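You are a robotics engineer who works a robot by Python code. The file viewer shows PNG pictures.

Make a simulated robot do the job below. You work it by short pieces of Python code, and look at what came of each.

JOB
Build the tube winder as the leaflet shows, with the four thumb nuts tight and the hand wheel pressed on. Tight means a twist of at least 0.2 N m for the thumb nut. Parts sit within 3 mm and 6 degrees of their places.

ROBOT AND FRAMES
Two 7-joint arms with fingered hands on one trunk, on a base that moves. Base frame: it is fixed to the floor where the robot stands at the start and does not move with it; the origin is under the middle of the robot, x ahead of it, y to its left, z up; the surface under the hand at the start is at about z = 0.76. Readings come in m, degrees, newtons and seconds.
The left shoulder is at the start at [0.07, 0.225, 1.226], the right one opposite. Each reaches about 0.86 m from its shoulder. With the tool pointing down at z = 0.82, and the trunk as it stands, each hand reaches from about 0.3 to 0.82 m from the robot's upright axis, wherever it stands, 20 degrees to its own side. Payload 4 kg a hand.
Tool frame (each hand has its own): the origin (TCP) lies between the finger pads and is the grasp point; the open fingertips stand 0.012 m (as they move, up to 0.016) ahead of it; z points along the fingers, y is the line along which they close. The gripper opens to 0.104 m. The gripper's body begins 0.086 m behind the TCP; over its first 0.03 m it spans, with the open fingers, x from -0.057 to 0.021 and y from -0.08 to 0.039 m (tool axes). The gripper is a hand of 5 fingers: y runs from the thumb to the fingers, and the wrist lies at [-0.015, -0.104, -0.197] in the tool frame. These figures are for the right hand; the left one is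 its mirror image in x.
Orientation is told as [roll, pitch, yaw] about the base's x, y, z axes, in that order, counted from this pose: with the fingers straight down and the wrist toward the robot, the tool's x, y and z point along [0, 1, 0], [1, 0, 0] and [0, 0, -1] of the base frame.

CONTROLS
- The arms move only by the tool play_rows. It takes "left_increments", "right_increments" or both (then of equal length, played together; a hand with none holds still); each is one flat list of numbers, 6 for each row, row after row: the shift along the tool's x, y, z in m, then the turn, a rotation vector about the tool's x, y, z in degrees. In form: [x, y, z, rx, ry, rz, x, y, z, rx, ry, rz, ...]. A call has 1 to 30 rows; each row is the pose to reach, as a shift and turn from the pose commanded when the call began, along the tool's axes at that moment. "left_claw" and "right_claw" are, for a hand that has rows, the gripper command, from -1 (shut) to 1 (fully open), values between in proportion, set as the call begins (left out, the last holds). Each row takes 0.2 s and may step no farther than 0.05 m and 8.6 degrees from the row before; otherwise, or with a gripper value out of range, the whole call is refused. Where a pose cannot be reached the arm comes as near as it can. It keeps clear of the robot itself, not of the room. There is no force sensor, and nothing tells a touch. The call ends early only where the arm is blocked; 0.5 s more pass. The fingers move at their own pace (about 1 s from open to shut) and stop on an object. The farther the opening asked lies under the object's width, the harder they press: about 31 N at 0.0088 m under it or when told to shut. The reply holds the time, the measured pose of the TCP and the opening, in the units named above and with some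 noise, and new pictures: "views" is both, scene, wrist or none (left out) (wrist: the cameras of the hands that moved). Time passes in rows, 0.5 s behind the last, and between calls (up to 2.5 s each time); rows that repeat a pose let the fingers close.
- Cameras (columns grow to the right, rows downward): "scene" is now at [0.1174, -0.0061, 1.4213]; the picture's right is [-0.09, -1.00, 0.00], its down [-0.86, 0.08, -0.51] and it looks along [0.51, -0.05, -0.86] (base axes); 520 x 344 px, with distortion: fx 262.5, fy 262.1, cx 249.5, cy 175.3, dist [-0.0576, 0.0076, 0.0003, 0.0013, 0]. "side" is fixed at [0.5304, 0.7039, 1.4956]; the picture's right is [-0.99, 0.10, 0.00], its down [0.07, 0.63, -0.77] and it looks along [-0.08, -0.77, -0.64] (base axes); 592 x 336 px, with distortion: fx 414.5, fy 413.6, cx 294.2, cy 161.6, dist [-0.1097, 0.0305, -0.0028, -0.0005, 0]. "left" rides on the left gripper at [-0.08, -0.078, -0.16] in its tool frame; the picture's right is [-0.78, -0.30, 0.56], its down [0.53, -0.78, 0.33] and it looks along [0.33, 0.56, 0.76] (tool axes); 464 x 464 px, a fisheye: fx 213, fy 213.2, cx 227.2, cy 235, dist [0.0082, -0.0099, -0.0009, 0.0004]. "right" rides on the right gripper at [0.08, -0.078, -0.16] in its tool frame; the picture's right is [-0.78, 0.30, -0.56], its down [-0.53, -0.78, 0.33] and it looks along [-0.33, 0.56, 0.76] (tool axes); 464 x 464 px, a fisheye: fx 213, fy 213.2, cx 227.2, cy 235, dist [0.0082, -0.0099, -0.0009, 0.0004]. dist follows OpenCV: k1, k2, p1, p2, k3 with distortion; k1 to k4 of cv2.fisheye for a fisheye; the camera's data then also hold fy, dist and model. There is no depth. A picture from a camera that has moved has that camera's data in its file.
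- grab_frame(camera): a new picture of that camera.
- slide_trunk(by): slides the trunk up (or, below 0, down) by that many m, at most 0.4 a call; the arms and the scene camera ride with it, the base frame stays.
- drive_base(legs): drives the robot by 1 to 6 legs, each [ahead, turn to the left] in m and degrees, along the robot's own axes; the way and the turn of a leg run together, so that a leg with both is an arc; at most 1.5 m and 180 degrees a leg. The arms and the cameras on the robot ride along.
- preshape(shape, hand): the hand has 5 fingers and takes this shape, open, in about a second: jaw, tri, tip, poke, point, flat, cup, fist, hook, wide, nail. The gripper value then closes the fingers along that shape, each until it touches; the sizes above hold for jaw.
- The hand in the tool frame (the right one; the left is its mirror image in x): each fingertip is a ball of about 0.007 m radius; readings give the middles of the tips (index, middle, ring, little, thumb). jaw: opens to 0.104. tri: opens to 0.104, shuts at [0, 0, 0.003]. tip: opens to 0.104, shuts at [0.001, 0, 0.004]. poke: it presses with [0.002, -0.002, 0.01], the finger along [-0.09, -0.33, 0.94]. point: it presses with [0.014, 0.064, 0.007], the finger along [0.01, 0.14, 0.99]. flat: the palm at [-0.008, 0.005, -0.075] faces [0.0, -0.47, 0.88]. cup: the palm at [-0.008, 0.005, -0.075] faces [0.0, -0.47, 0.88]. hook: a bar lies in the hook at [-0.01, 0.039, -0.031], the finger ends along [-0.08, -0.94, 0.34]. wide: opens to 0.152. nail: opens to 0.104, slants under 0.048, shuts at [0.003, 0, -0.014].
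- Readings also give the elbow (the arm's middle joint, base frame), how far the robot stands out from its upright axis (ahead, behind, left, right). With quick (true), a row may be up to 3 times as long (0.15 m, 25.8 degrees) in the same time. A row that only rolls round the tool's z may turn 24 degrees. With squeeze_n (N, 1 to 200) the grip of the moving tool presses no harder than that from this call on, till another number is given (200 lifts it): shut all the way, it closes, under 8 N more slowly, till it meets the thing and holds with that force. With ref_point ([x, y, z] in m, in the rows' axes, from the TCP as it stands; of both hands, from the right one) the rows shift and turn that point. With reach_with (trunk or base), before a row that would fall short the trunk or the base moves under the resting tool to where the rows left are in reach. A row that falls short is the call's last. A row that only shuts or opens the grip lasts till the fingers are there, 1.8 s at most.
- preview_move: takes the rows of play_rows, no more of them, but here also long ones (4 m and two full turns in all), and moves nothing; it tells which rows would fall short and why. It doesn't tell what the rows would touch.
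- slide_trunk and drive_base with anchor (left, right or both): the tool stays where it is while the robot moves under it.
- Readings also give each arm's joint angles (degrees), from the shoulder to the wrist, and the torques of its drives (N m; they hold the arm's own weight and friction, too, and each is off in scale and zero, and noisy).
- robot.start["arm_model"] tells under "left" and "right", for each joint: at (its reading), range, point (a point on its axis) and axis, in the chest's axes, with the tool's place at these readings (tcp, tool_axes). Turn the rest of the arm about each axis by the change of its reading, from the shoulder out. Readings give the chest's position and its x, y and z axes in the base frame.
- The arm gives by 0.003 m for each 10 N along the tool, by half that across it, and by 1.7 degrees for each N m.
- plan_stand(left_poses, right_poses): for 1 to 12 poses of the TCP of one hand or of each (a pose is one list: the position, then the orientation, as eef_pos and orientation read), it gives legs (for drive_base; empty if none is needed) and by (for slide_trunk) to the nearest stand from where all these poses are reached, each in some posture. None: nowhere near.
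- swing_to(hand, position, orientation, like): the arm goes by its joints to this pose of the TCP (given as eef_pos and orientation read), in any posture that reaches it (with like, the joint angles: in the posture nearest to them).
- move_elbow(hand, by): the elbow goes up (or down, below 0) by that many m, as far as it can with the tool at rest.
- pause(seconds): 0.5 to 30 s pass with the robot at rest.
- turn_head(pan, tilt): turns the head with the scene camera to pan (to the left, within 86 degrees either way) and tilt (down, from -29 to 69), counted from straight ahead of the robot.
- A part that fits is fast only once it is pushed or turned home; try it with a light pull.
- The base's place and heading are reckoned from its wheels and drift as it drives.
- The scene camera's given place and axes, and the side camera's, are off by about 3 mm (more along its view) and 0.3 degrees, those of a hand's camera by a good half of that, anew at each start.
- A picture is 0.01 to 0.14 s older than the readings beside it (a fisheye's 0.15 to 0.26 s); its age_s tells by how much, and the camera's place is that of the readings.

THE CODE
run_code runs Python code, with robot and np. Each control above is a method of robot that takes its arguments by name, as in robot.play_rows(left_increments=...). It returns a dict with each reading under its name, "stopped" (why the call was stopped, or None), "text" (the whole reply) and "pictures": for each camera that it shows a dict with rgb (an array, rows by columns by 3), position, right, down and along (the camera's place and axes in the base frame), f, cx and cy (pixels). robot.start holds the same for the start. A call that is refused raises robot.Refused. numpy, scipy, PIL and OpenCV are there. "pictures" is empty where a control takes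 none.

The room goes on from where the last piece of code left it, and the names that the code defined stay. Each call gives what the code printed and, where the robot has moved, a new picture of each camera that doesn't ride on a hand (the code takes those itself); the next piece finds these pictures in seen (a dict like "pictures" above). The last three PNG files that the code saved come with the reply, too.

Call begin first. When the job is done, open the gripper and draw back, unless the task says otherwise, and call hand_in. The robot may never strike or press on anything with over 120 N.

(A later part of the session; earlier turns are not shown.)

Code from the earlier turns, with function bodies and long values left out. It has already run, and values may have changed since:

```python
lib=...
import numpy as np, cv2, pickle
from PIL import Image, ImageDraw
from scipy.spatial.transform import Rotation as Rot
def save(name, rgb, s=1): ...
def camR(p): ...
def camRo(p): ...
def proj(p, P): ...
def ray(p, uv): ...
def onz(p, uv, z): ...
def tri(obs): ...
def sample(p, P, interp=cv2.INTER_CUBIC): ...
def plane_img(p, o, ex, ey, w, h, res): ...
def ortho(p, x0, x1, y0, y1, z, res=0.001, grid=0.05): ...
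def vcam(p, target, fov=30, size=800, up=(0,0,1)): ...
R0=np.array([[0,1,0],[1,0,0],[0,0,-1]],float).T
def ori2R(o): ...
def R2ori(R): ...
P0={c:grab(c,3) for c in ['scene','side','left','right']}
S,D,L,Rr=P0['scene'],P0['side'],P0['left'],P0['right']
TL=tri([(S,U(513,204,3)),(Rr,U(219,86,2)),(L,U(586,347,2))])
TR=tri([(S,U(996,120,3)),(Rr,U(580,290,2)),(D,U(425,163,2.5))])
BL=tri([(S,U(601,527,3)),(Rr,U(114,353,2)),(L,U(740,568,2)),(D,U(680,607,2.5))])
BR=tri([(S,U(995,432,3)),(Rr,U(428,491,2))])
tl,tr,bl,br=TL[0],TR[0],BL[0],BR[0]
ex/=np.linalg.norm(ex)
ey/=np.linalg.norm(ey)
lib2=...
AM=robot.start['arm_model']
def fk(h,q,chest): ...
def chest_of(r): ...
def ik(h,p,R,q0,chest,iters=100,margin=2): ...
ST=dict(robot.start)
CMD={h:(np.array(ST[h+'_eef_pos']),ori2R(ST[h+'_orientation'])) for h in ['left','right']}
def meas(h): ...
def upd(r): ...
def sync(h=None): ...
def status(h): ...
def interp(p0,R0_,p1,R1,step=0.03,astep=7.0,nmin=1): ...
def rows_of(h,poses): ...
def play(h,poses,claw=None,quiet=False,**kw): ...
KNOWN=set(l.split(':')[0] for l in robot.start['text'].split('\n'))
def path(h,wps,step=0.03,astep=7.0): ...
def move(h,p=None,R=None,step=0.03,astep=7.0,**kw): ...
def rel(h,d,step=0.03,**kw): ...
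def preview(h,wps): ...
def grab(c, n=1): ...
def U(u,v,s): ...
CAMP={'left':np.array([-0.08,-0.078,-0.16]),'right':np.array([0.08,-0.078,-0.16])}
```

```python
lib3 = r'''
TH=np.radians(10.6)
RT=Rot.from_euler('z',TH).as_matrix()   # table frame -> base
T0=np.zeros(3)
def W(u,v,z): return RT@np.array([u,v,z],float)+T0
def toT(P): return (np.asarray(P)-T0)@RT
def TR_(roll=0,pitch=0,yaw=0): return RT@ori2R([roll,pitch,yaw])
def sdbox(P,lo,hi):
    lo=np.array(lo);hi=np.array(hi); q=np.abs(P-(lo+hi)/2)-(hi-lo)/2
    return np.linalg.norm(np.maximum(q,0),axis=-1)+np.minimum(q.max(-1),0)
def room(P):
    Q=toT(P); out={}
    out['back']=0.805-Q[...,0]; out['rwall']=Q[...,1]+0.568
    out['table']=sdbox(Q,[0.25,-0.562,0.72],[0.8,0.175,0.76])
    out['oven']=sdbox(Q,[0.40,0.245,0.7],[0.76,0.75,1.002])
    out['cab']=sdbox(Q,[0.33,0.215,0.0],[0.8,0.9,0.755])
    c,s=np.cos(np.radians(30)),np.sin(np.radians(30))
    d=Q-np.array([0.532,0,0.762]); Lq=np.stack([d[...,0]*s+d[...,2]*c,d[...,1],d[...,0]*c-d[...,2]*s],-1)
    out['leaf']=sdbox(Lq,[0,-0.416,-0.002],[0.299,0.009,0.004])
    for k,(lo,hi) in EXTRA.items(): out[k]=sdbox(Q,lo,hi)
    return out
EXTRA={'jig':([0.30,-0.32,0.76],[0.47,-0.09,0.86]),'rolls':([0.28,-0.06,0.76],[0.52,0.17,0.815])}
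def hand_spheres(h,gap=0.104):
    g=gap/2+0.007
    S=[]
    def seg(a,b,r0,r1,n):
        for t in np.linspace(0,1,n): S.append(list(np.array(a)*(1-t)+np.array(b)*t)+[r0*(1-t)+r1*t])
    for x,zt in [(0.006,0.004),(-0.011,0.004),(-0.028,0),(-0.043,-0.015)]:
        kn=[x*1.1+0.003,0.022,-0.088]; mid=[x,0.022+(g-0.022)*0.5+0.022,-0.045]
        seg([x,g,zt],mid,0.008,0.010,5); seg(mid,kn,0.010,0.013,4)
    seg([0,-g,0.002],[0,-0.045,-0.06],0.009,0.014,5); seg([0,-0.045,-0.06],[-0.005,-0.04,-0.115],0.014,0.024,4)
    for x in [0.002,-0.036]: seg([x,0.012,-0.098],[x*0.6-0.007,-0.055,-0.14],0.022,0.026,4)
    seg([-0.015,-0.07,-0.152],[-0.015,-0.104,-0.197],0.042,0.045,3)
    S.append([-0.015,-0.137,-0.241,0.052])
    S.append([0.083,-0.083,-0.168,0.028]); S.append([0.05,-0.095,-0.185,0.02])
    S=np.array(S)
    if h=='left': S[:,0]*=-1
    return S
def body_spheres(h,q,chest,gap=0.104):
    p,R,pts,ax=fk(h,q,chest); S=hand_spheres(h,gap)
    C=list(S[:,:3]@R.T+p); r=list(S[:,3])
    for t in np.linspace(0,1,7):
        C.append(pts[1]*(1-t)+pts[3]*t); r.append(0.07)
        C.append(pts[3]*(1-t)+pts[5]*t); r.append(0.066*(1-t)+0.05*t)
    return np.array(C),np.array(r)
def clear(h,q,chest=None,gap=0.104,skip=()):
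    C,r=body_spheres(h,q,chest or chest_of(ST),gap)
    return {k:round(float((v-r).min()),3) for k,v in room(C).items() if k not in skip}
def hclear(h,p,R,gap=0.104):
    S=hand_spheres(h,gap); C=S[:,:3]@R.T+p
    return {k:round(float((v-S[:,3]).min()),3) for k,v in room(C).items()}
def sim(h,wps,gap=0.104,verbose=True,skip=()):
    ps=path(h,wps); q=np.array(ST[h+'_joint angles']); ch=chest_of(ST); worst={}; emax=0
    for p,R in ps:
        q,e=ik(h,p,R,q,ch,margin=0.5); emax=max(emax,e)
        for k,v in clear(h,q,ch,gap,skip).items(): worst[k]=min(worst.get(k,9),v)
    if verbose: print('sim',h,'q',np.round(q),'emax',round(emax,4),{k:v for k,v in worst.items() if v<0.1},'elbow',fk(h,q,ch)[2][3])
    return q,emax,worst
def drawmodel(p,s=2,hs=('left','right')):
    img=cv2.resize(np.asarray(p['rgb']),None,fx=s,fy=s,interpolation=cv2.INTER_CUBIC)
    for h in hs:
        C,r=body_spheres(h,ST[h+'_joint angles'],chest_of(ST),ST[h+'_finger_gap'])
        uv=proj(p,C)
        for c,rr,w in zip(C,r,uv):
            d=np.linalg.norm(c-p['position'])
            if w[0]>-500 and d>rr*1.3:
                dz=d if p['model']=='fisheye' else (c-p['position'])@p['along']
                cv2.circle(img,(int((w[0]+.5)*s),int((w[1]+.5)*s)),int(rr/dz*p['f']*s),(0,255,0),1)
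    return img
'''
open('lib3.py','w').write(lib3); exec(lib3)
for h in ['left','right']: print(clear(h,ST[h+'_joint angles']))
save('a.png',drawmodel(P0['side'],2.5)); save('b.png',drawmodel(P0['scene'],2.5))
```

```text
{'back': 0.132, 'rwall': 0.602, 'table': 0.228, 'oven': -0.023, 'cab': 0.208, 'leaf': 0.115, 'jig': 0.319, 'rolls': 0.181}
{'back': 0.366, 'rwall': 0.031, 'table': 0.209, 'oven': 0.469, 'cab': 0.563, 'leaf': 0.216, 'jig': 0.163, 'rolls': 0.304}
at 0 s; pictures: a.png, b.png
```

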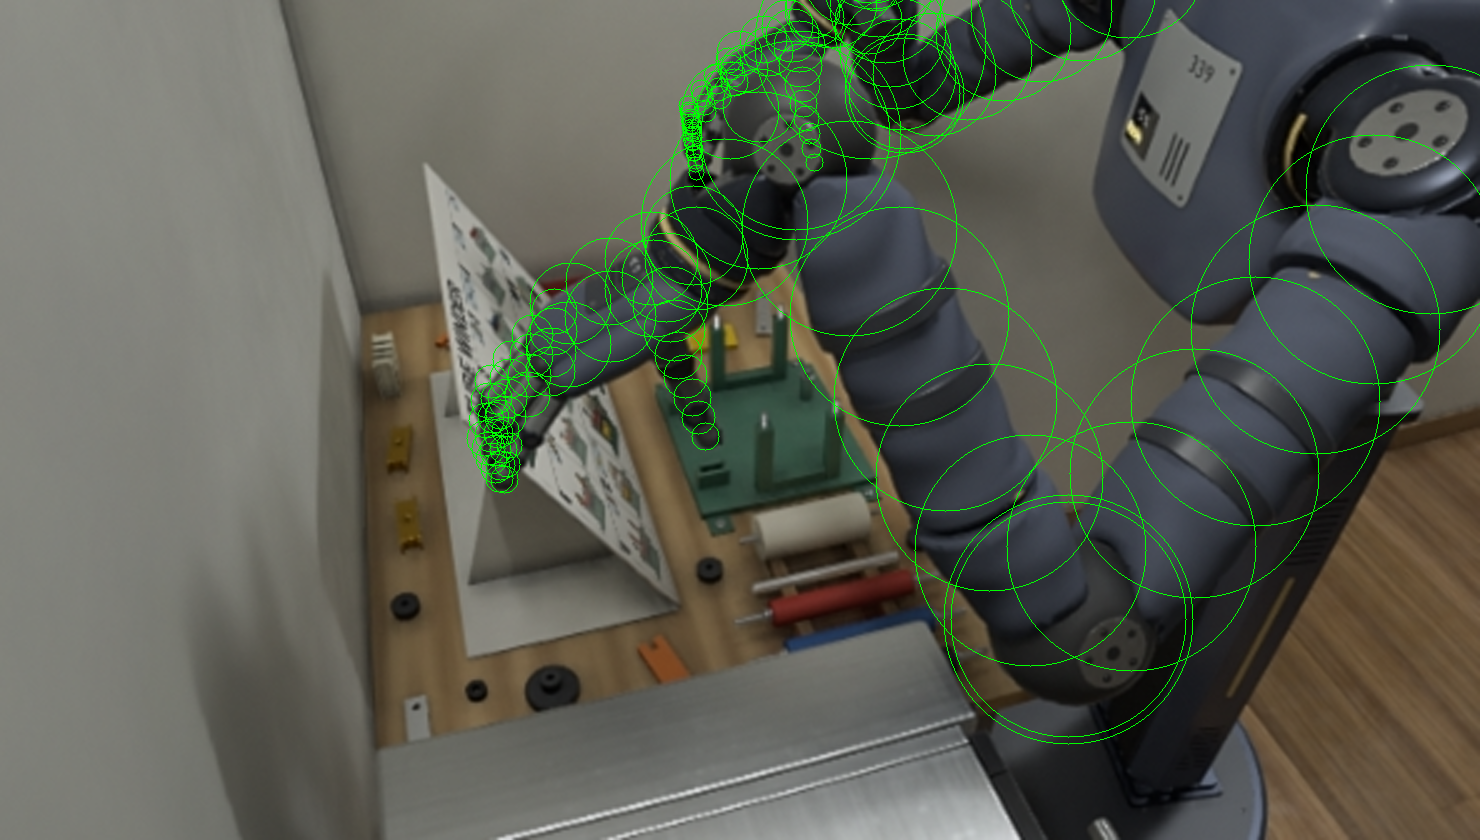

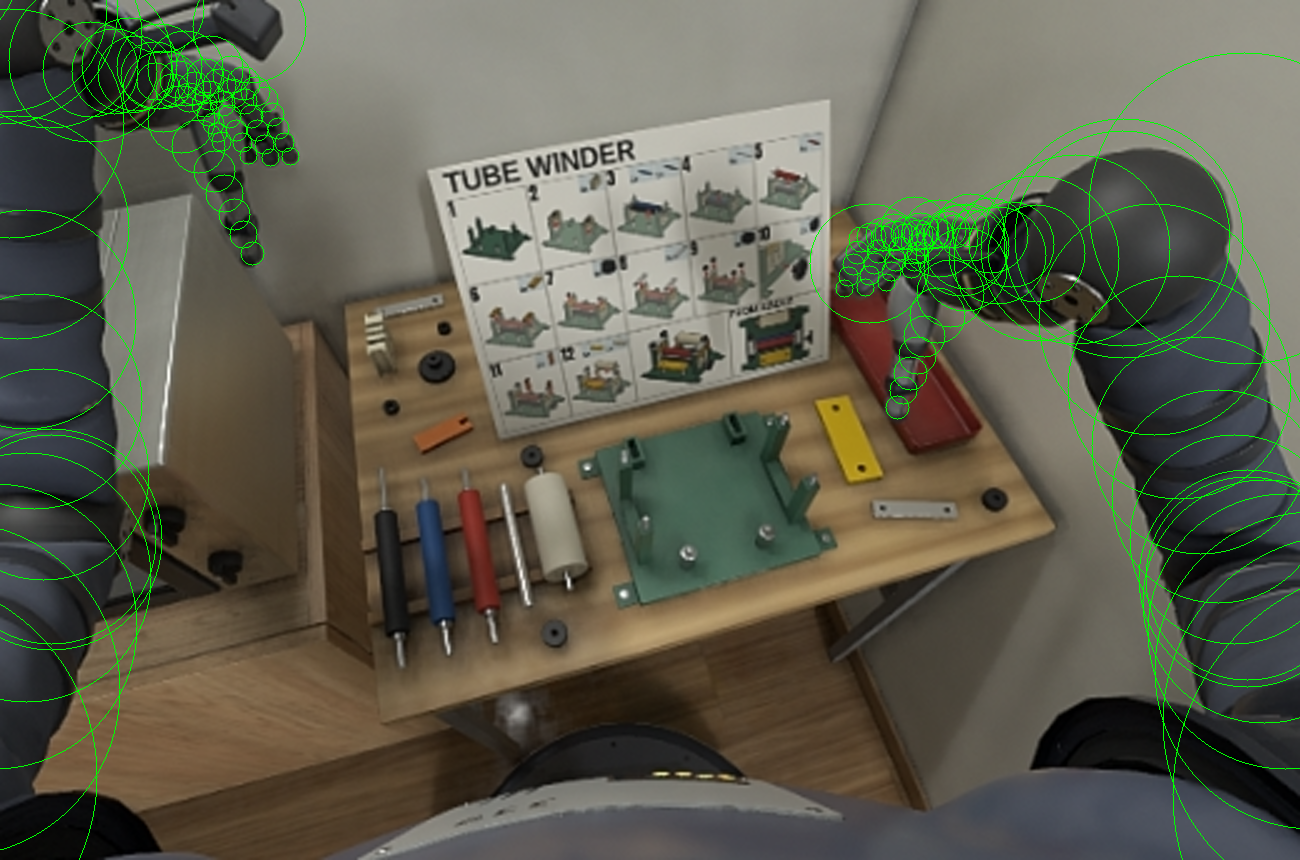

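```python
lib3=lib3.replace("r.append(0.07)","r.append(0.058)").replace("0.066*(1-t)+0.05*t","0.055*(1-t)+0.044*t").replace("-0.241,0.052","-0.241,0.044")
open('lib3.py','w').write(lib3); exec(lib3)
CAMR={h:camRo(P0[h])@CMD[h][1] for h in ['left','right']}  # rows right,down,along in tool axes
def leafpt(a,b): # a from left (m), b from top (m)
    return W(0.532+(0.297-b)*0.5,0.007-a,0.762+(0.297-b)*0.866)
nl=RT@np.array([-0.866,0,0.5])
ch=chest_of(ST); ch2=(ch[0]+[0,0,0.08],ch[1])
def findview(h,tg,ch,dist=0.16):
    best=[]
    for yaw in range(-60,61,15):
      for pitch in range(-60,11,10):
        for roll in (-30,-15,0,15,30):
          R=TR_(roll,pitch,yaw)
          for tilt in (0,20):
            n=RT@np.array([-np.cos(np.radians(30+tilt)),0,np.sin(np.radians(30+tilt))])
            c=tg+n*dist; d=CAMR[h]@(R.T@(-n))
            if d[2]<np.cos(np.radians(45)): continue
            side=d[0] if h=='left' else -d[0]
            if side<0.15 and d[1]>-0.45: continue
            p=c-R@CAMP[h]
            cl=min(hclear(h,p,R,0.0).values())
            if cl<0.02: continue
            best.append((cl,roll,pitch,yaw,tilt,p,R))
    out=[]
    for b in best:
        q,e=ik(h,b[5],b[6],ST[h+'_joint angles'],ch)
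        if e<1e-3:
            cl=min(clear(h,q,ch,0.0).values())
            if cl>0.02: out.append((np.abs(q-np.array(ST[h+'_joint angles'])).max(),round(cl,3),b[1:5],toT(b[5]),q.round()))
    out.sort(key=lambda x:x[0]); return out
for a,b in [(0.12,0.075),(0.33,0.075),(0.12,0.16),(0.33,0.16),(0.12,0.25),(0.33,0.25)]:
    for h in ['left','right']:
        o=findview(h,leafpt(a,b),ch2,0.17); print(a,b,h,len(o)); [print('   ',x) for x in o[:2]]
```

```text
0.12 0.075 left 16
    (np.float64(31.861301279097486), 0.034, (15, 10, 15, 20), array([0.5548, 0.0155, 0.9391]), array([  36.,    7.,  -40.,   89.,   -3., -111.,   51.]))
    (np.float64(39.49340178252613), 0.029, (15, 0, 15, 20), array([0.5784, 0.0218, 0.9506]), array([  36.,    8.,  -43.,   91.,  -11., -107.,   52.]))
0.12 0.075 right 18
    (np.float64(48.941844550065085), 0.037, (15, 10, -60, 20), array([ 0.5259, -0.1711,  0.8983]), array([ 25.,   6., -38.,  94.,  -7., -96.,  90.]))
    (np.float64(49.19096429860079), 0.034, (-15, -10, -15, 0), array([ 0.5617, -0.2535,  0.921 ]), array([ 34.,  20., -50.,  94.,  -7., -83.,  48.]))
0.33 0.075 left 12
    (np.float64(64.85783403996354), 0.021, (0, 0, 15, 0), array([ 0.5504, -0.2255,  0.8793]), array([ 44., -21., -54.,  48., -13., -83.,  81.]))
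    (np.float64(65.27189059616586), 0.028, (15, -20, 15, 0), array([ 0.5801, -0.1775,  0.9402]), array([ 48., -21., -64.,  47., -24., -97.,  79.]))
0.33 0.075 right 26
    (np.float64(50.346373667044105), 0.054, (15, 10, -60, 20), array([ 0.5259, -0.3811,  0.8983]), array([ 22.,  23., -17.,  93.,   8., -84.,  71.]))
    (np.float64(50.45293660195284), 0.046, (15, 0, -60, 20), array([ 0.5417, -0.4085,  0.9092]), array([ 21.,  24., -18.,  93.,  -0., -79.,  72.]))
0.12 0.16 left 9
    (np.float64(37.002198698928616), 0.034, (15, 10, 15, 20), array([0.5123, 0.0155, 0.8655]), array([  26.,    7.,  -42.,   90.,   -8., -104.,   55.]))
    (np.float64(45.293419375122895), 0.029, (15, 0, 15, 20), array([0.5359, 0.0218, 0.877 ]), array([  26.,    8.,  -44.,   91.,  -17., -101.,   57.]))
0.12 0.16 right 9
    (np.float64(51.16480113963438), 0.021, (0, 0, -30, 20), array([ 0.5188, -0.2213,  0.8509]), array([ 24.,  16., -44.,  92.,  -5., -81.,  62.]))
    (np.float64(51.7576781249373), 0.024, (-15, -10, -15, 20), array([ 0.5572, -0.2535,  0.8926]), array([ 31.,  19., -50.,  92., -10., -79.,  50.]))
0.33 0.16 left 7
    (np.float64(69.99662064076685), 0.024, (15, -10, 15, 20), array([ 0.5572, -0.1825,  0.8926]), array([ 50., -21., -69.,  43.,  -9., -94.,  82.]))
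    (np.float64(70.69180129916745), 0.029, (15, 0, 15, 20), array([ 0.5359, -0.1882,  0.877 ]), array([ 50., -21., -67.,  42.,  -0., -93.,  79.]))
0.33 0.16 right 25
    (np.float64(51.16138239923784), 0.032, (15, 10, -60, 20), array([ 0.4834, -0.3811,  0.8247]), array([ 11.,  23., -16.,  92.,   5., -74.,  73.]))
    (np.float64(51.4938334744035), 0.046, (15, 0, -60, 20), array([ 0.4992, -0.4085,  0.8356]), array([ 11.,  23., -17.,  92.,  -4., -69.,  75.]))
0.12 0.25 left 0
0.12 0.25 right 0
0.33 0.25 left 0
0.33 0.25 right 6
    (np.float64(61.75106777603365), 0.026, (-15, 0, -15, 20), array([ 0.4909, -0.4578,  0.7991]), array([ 18.,  34., -30.,  82.,   7., -56.,  30.]))
    (np.float64(62.09607581766187), 0.03, (-30, 0, 0, 20), array([ 0.5242, -0.4723,  0.8344]), array([ 24.,  36., -37.,  81.,   3., -55.,  17.]))
at 0 s; pictures: none, as the robot has not moved
```

```python
def trunk(by,**kw):
    z0=ST['chest position'][2]
    r=upd(robot.slide_trunk(by=float(by),**kw)); 
    if r['stopped']: print('STOPPED',r['stopped'])
    an=kw.get('anchor')
    for h in ['left','right']:
        if an not in (h,'both'): CMD[h]=(CMD[h][0]+[0,0,by],CMD[h][1])
        status(h)
    print('chest',ST['chest position'],ST['trunk travel left (down, up)'])
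trunk(0.08)
wp=[(W(0.52,0.05,1.06),TR_(10,5,10)),(W(0.545,0.0155,0.95),TR_(15,10,15))]
sim('left',wp,0.0); print(preview('left',wp))
```

```text
left pos [0.5591 0.2375 1.1664] ori [-0.1  0.   0.1] err mm [0.6 0.4 0. ] deg [0. 0. 0.] gap 0.1037 q [46.9, 24.6, -14.0, 112.4, 28.7, -113.9, 23.3] elb [0.3024, 0.3592, 1.1172] t 1.5
right pos [ 0.4147 -0.2216  1.1128] ori [0. 0. 0.] err mm [ 0.2  0.  -1.4] deg [0. 0. 0.] gap 0.1037 q [29.2, 40.3, -16.7, 143.3, 39.2, -114.8, 45.6] elb [0.2122, -0.4348, 1.093] t 1.5
chest [0.0006, 0.0007, 1.3067] [-0.801, 0.139]
sim left q [  59.   21.  -75.   92.   34. -106.   81.] emax 0.0 {'oven': 0.058, 'leaf': 0.048} elbow [0.3436 0.3284 1.1514]
every row is in reach
left fingertips at the last pose, as now bent (base frame): [[0.586, 0.135, 0.936], [0.58, 0.151, 0.939], [0.575, 0.166, 0.947], [0.572, 0.175, 0.97], [0.48, 0.091, 0.959]]
at 2 s; pictures: scene, side
```

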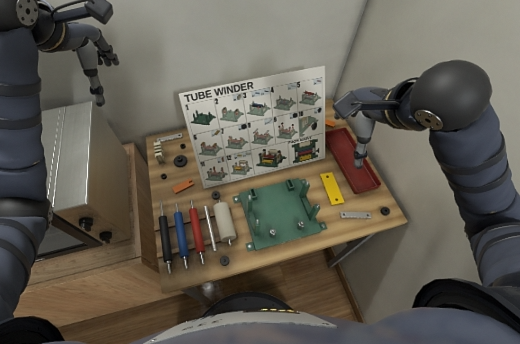

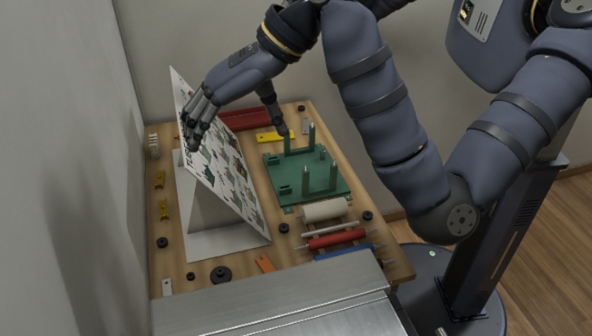

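```python
play('left',path('left',wp[:1]),claw=-0.8)
print(clear('left',ST['left_joint angles'],gap=0.01))
play('left',path('left',wp[1:]))
print(clear('left',ST['left_joint angles'],gap=0.01))
LV=[grab('left',4)]
lex=RT@np.array([0,-1,0]); ley=RT@np.array([-0.5,0,-0.866])
def leafimg(p,a0,a1,b0,b1,res=0.0002): return plane_img(p,leafpt(a0,b0),lex,ley,a1-a0,b1-b0,res)
save('a.png',LV[-1]['rgb'],2); save('b.png',leafimg(LV[-1],0,0.28,0.02,0.22))
```

```text
STOPPED: None ["left joints allow a turn about the tool's z of: [240.0, -110.0]"]
left pos [0.5026 0.1433 1.0608] ori [10.   4.9 20.5] err mm [ 0.7 -1.5  0.8] deg [ 0.  -0.1 -0.1] gap 0.0146 q [63.6, 31.2, -66.8, 114.3, 37.8, -115.3, 80.0] elb [0.3347, 0.3805, 1.1826] t 3.2
{'back': 0.232, 'rwall': 0.468, 'table': 0.289, 'oven': 0.125, 'cab': 0.332, 'leaf': 0.136, 'jig': 0.238, 'rolls': 0.234}
STOPPED: None ["left joints allow a turn about the tool's z of: [170.0, -100.0]"]
left pos [0.5318 0.1152 0.9506] ori [15.1  9.8 25.5] err mm [-1.  -0.3  0.6] deg [ 0.2 -0.1 -0.1] gap 0.0095 q [66.2, 22.5, -84.0, 92.2, 41.1, -101.8, 86.0] elb [0.3573, 0.3352, 1.1818] t 4.6
{'back': 0.203, 'rwall': 0.419, 'table': 0.177, 'oven': 0.123, 'cab': 0.258, 'leaf': 0.048, 'jig': 0.141, 'rolls': 0.126}
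at 5 s; pictures: scene, side, a.png, b.png
```

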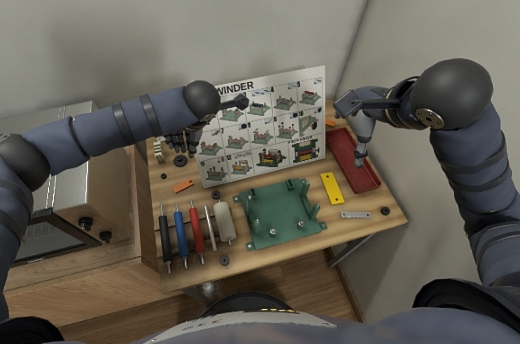

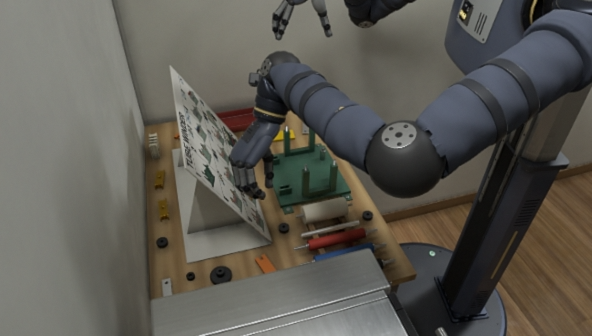

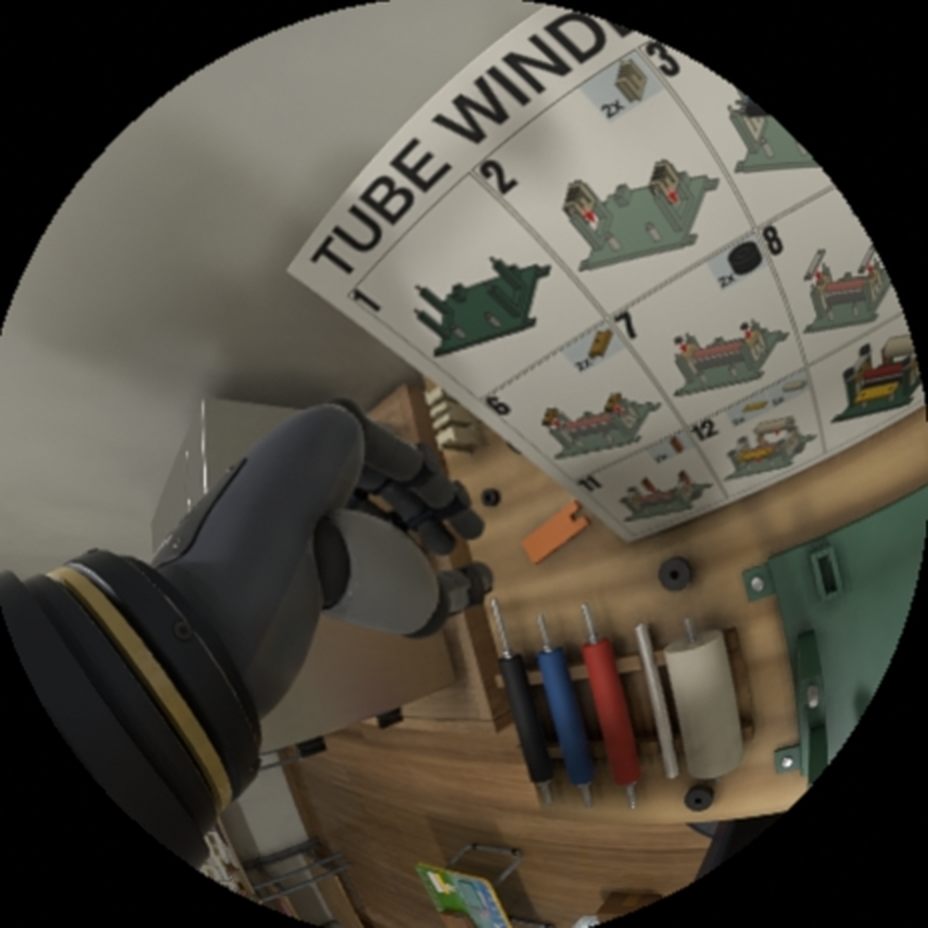

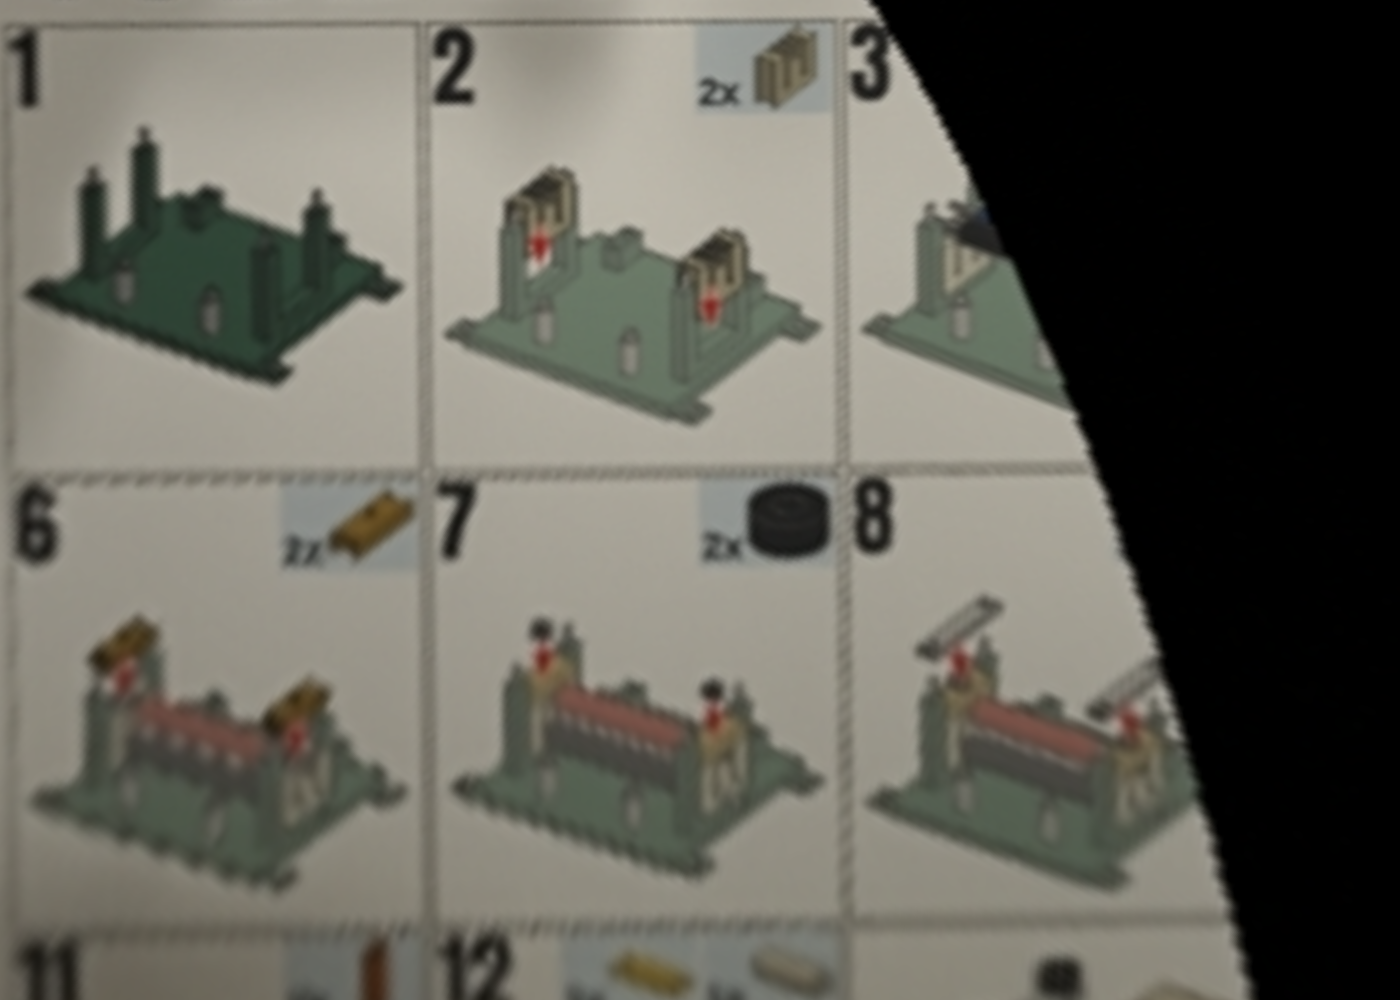

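```python
lib2=lib2.replace("if l.split(':')[0] not in KNOWN and l.strip()","if l.split(':')[0] not in KNOWN and l.strip() and 'joints allow a turn' not in l")
open('lib2.py','w').write(lib2)
_c=dict(CMD); _s=dict(ST); exec(lib2); CMD.update(_c); ST.update(_s)
def go(h,wps,gap=None,minc=0.012,skip=(),force=False,step=0.03,astep=7.0,**kw):
    gap=ST[h+'_finger_gap'] if gap is None else gap
    q,e,w=sim(h,wps,gap,verbose=False,skip=skip)
    bad={k:v for k,v in w.items() if v<minc}
    if (bad or e>0.002) and not force:
        print('NOT MOVED: clearance',bad,'ik err',e,np.round(q)); raise RuntimeError('unsafe')
    r=play(h,path(h,wps,step,astep),**kw)
    c={k:v for k,v in clear(h,ST[h+'_joint angles'],gap=ST[h+'_finger_gap']).items() if v<0.04}
    if c and not kw.get('quiet'): print('  near:',c)
    if r['stopped']: raise RuntimeError('stopped')
    return r
go('left',[(W(0.525,-0.02,0.875),TR_(15,0,20))])
LV.append(grab('left',4))
save('a.png',LV[-1]['rgb'],2); save('b.png',leafimg(LV[-1],0,0.28,0.10,0.30))
```

```text
left pos [0.5171 0.0765 0.8736] ori [15.3 -0.2 30.4] err mm [-2.6 -0.4 -1.4] deg [ 0.4 -0.  -0.2] gap 0.0095 q [58.5, 12.7, -91.0, 84.1, 27.0, -102.4, 99.2] elb [0.3489, 0.2799, 1.1343] t 5.7
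  near: {'leaf': 0.036}
at 6 s; pictures: scene, side, a.png, b.png
```

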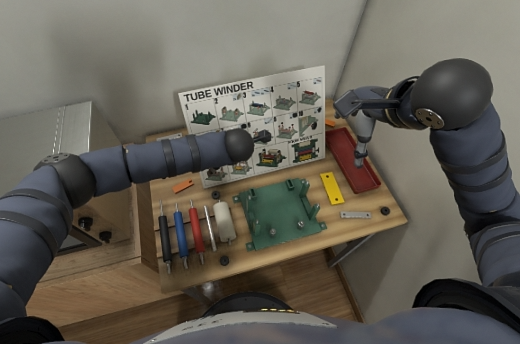

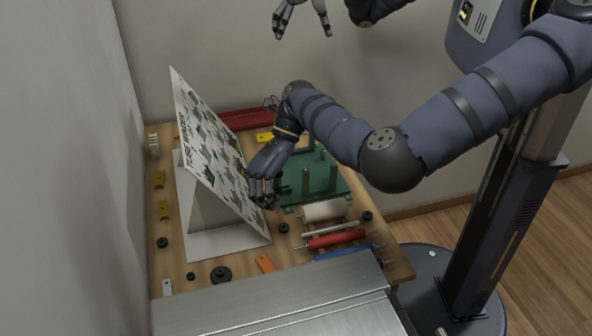

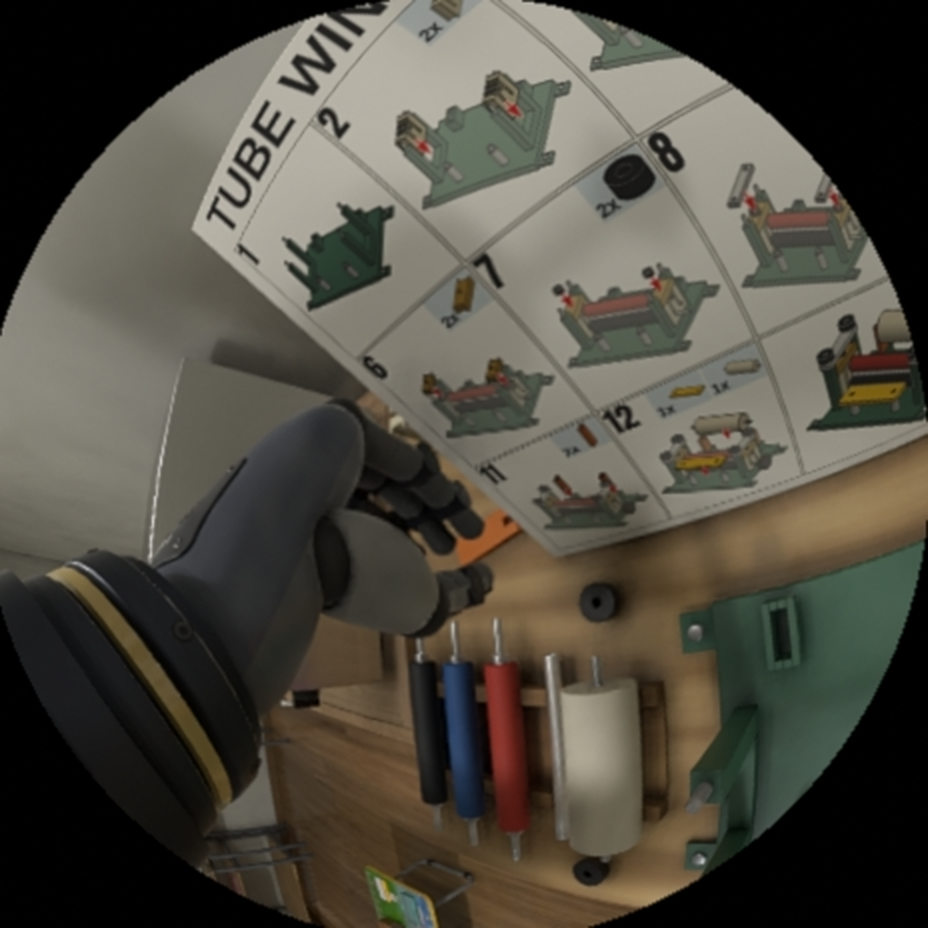

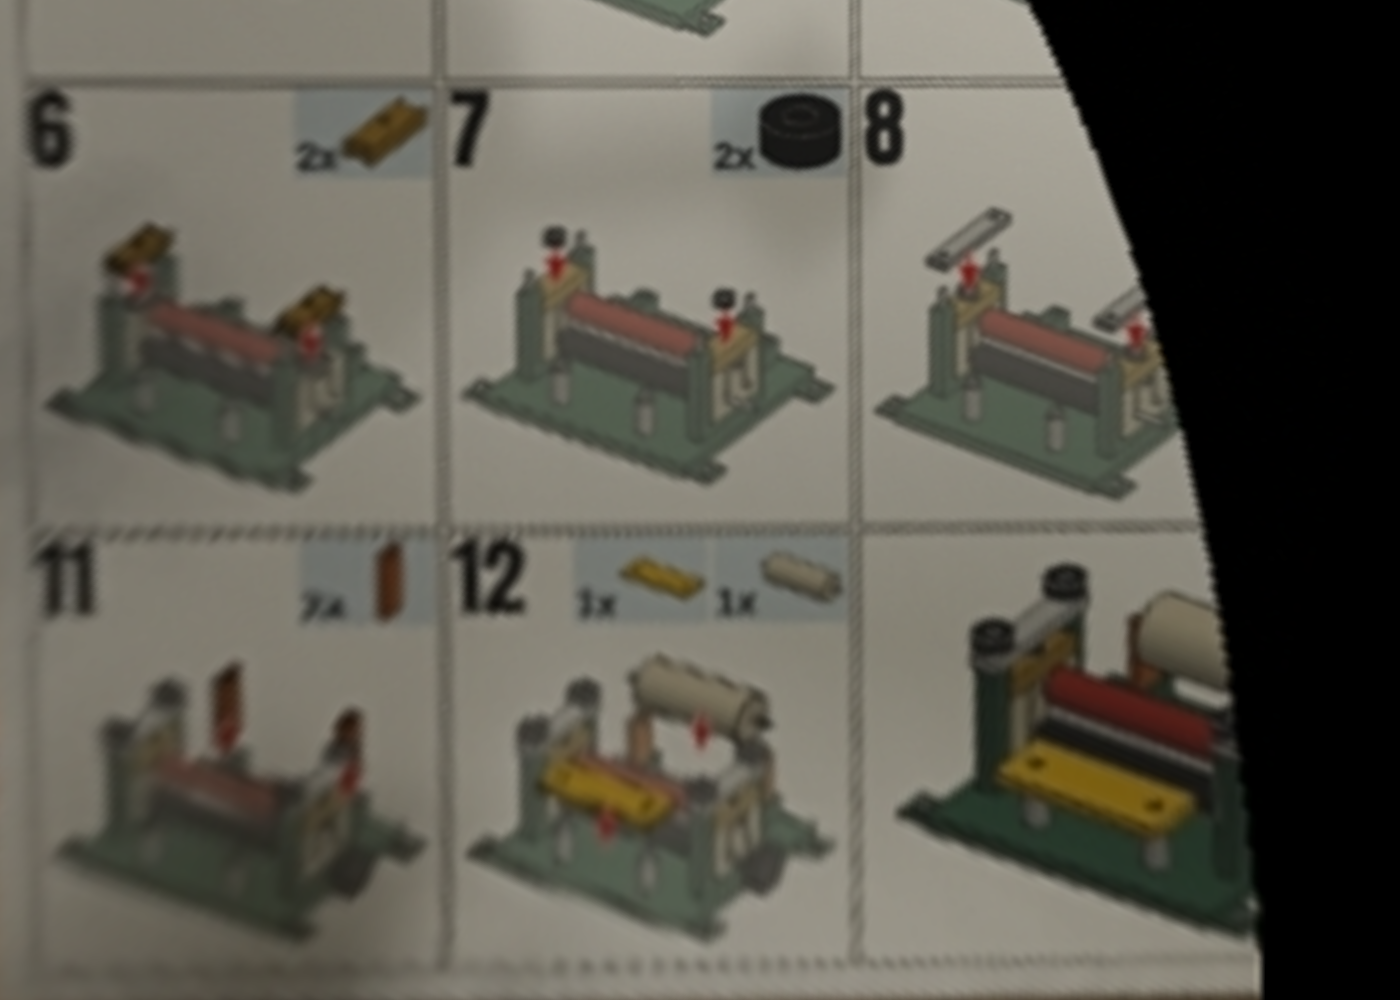

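```python
go('left',[(W(0.50,0.0,0.95),TR_(10,0,10)),(W(0.52,0.12,1.08),TR_(0,-15,-10))])
wp=[(W(0.45,-0.32,1.05),TR_(-5,-5,-15)),(W(0.535,-0.36,0.95),TR_(-15,0,-20))]
sim('right',wp,0.01)
go('right',wp[:1],claw=-0.8,gap=0.05)
```

```text
left pos [0.4883 0.2126 1.0805] ori [  0.3 -15.    0.4] err mm [-0.8 -1.   0.5] deg [ 0.3  0.  -0.1] gap 0.0095 q [71.0, 64.4, -83.9, 136.8, 25.2, -75.5, 80.3] elb [0.2211, 0.514, 1.257] t 8.6
sim right q [ 35.  30. -39.  96.   8. -88.  38.] emax 0.0 {'rwall': 0.046, 'leaf': 0.063} elbow [ 0.2483 -0.3779  1.0754]
right pos [ 0.501  -0.2341  1.0513] ori [-5.  -4.8 -4.5] err mm [-0.2 -2.3  1.3] deg [ 0.   0.2 -0.1] gap 0.0185 q [30.1, 42.8, -32.4, 127.8, 22.3, -96.4, 46.8] elb [0.2123, -0.4415, 1.1029] t 9.9
  near: {'rwall': 0.038}
at 10 s; pictures: scene, side
```

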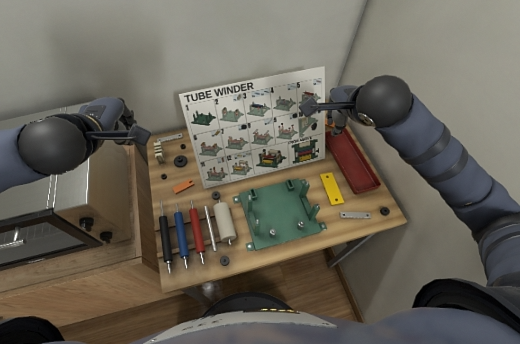

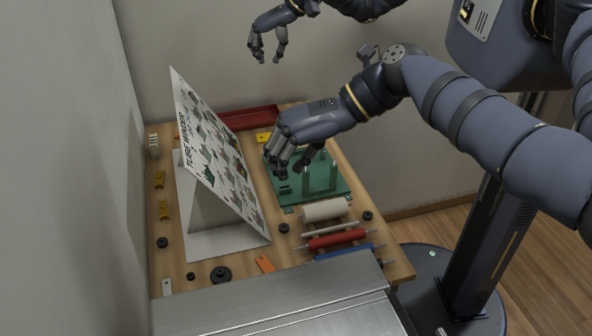

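```python
LOG=[]
_play0=play
def play(h,poses,claw=None,quiet=False,**kw):
    q0=list(ST[h+'_joint angles']); ch=chest_of(ST); c0=CMD[h]
    r=_play0(h,poses,claw,quiet,**kw)
    LOG.append((h,q0,ch,c0,poses,list(ST[h+'_joint angles']),r['stopped']))
    return r
go('right',[(W(0.50,-0.33,1.0),TR_(-10,0,-18))])
go('right',[(W(0.55,-0.345,0.95),TR_(-15,0,-20))])
LV.append(grab('right',6))
save('a.png',LV[-1]['rgb'],2); save('b.png',leafimg(LV[-1],0.14,0.42,0.02,0.22))
```

```text
right pos [ 0.5512 -0.2324  1.0002] ori [-10.    0.   -7.4] err mm [-1.  -0.   0.2] deg [ 0.  0. -0.] gap 0.0092 q [35.4, 35.3, -39.1, 110.8, 17.1, -95.0, 43.3] elb [0.2425, -0.4082, 1.0917] t 11.1
right pos [ 0.6018 -0.238   0.9517] ori [-15.1   0.   -9.4] err mm [-2.3 -0.1  1.7] deg [-0.1  0.  -0. ] gap 0.0092 q [38.7, 29.3, -44.0, 94.2, 10.0, -87.9, 41.7] elb [0.2647, -0.3741, 1.0874] t 12.2
at 12 s; pictures: scene, side, a.png, b.png
```

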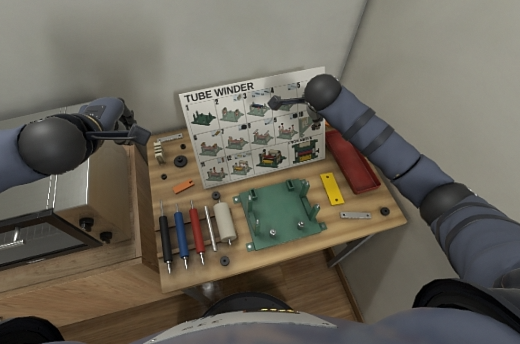

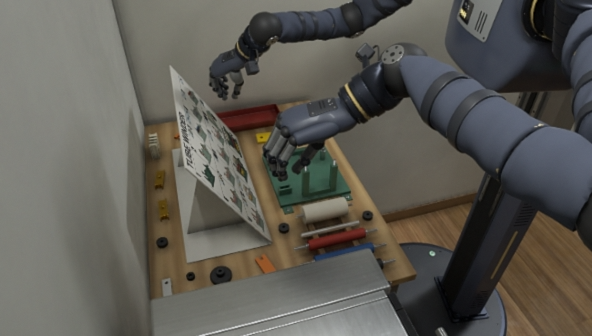

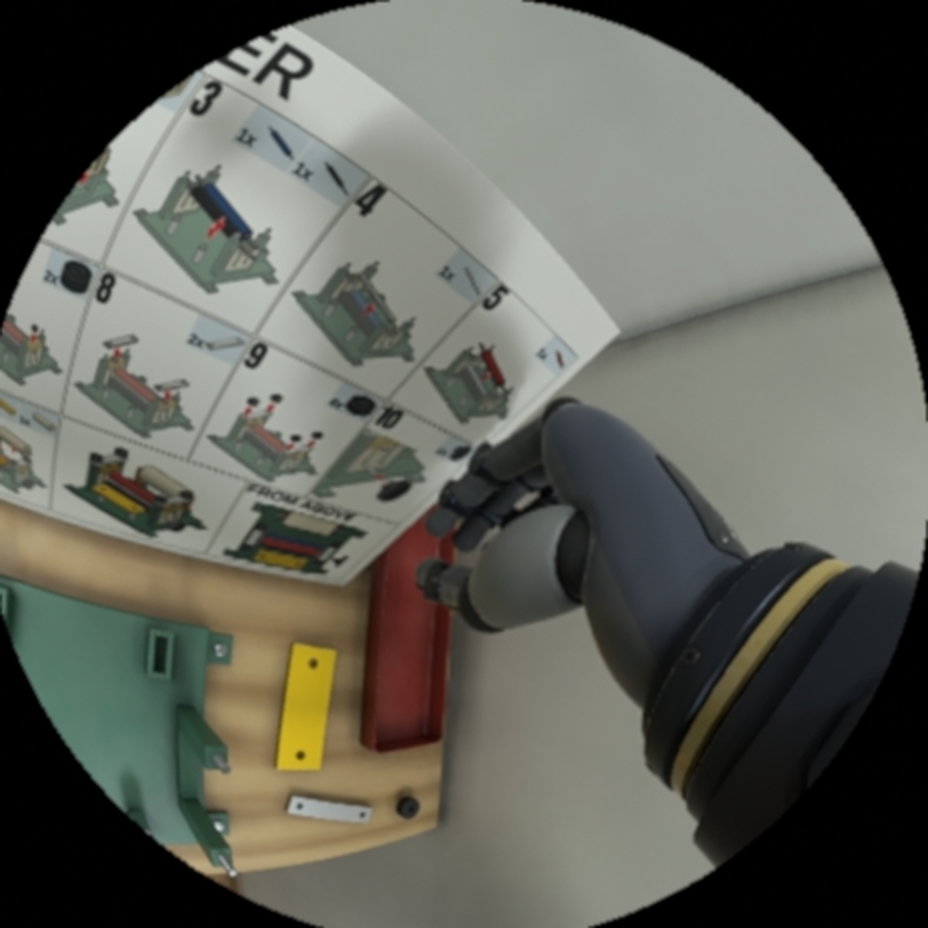

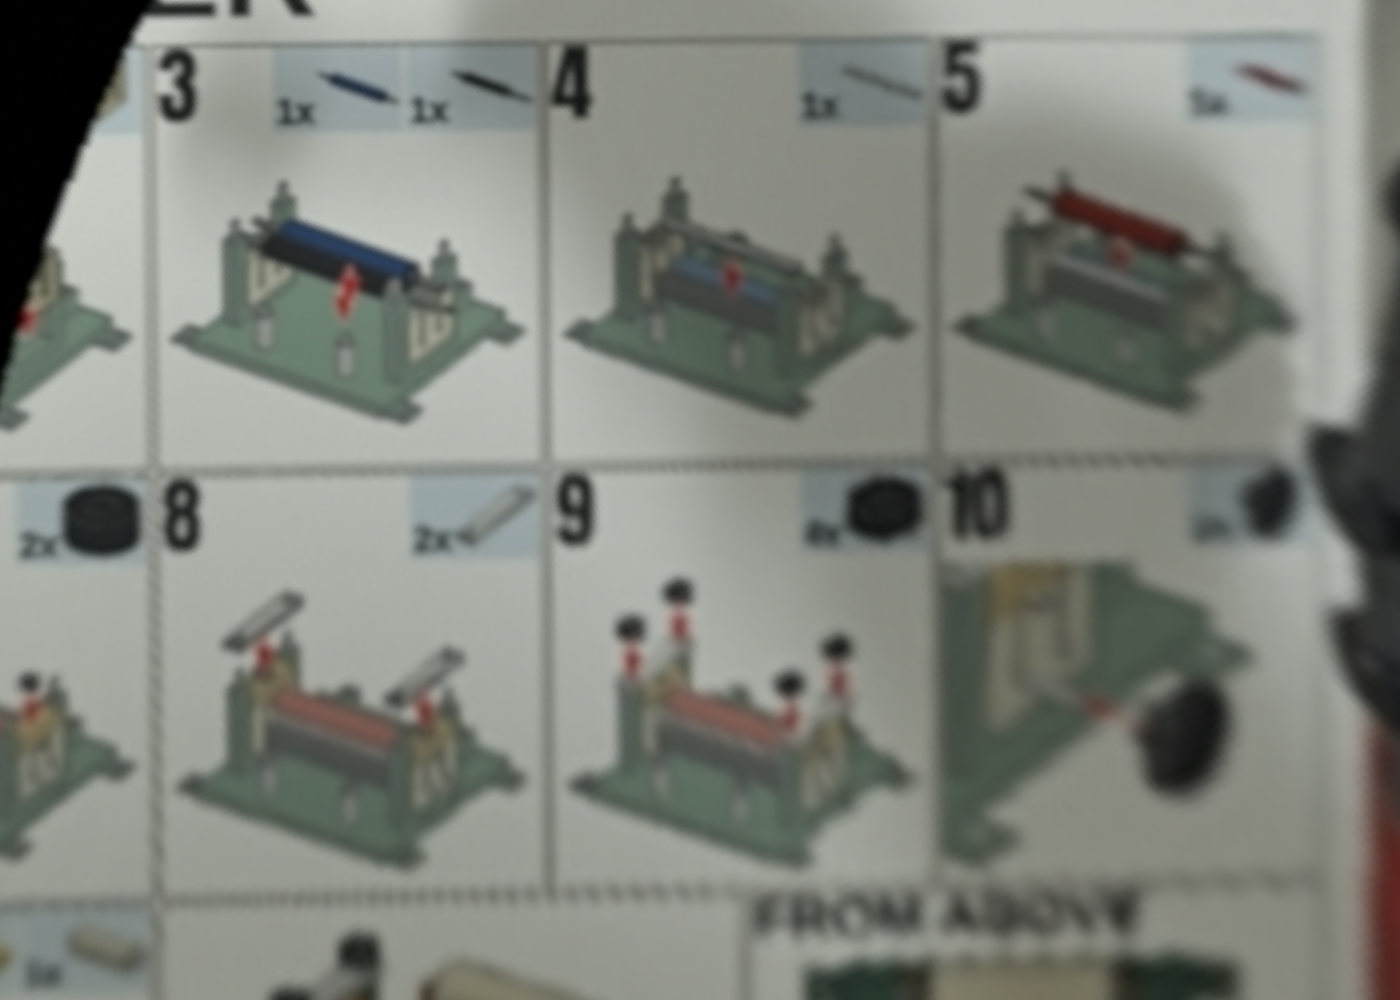

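```python
go('right',[(W(0.53,-0.40,0.90),TR_(-15,0,-20)),(W(0.525,-0.44,0.86),TR_(-15,0,-20))])
LV.append(grab('right',6))
save('a.png',leafimg(LV[-1],0.21,0.42,0.03,0.21,0.00016))
go('right',[(W(0.50,-0.42,0.835),TR_(-20,5,-25))])
LV.append(grab('right',6))
save('b.png',LV[-1]['rgb'],2); save('c.png',leafimg(LV[-1],0.16,0.42,0.19,0.30,0.00016))
```

```text
right pos [ 0.5962 -0.338   0.8596] ori [-15.    0.1  -9.3] err mm [-0.8 -2.1 -0.4] deg [0.  0.1 0.1] gap 0.0092 q [30.5, 38.0, -42.4, 84.6, 12.1, -67.2, 40.6] elb [0.2177, -0.4188, 1.0827] t 13.7
  near: {'leaf': 0.035}
right pos [ 0.5684 -0.3222  0.8346] ori [-19.8   4.8 -14.3] err mm [-0.3 -1.3 -0.4] deg [ 0.1 -0.2  0.1] gap 0.0092 q [30.1, 33.7, -44.7, 83.0, 8.0, -76.1, 43.6] elb [0.2256, -0.3965, 1.0694] t 14.6
  near: {'leaf': 0.03}
at 15 s; pictures: scene, side, a.png, b.png, c.png
```

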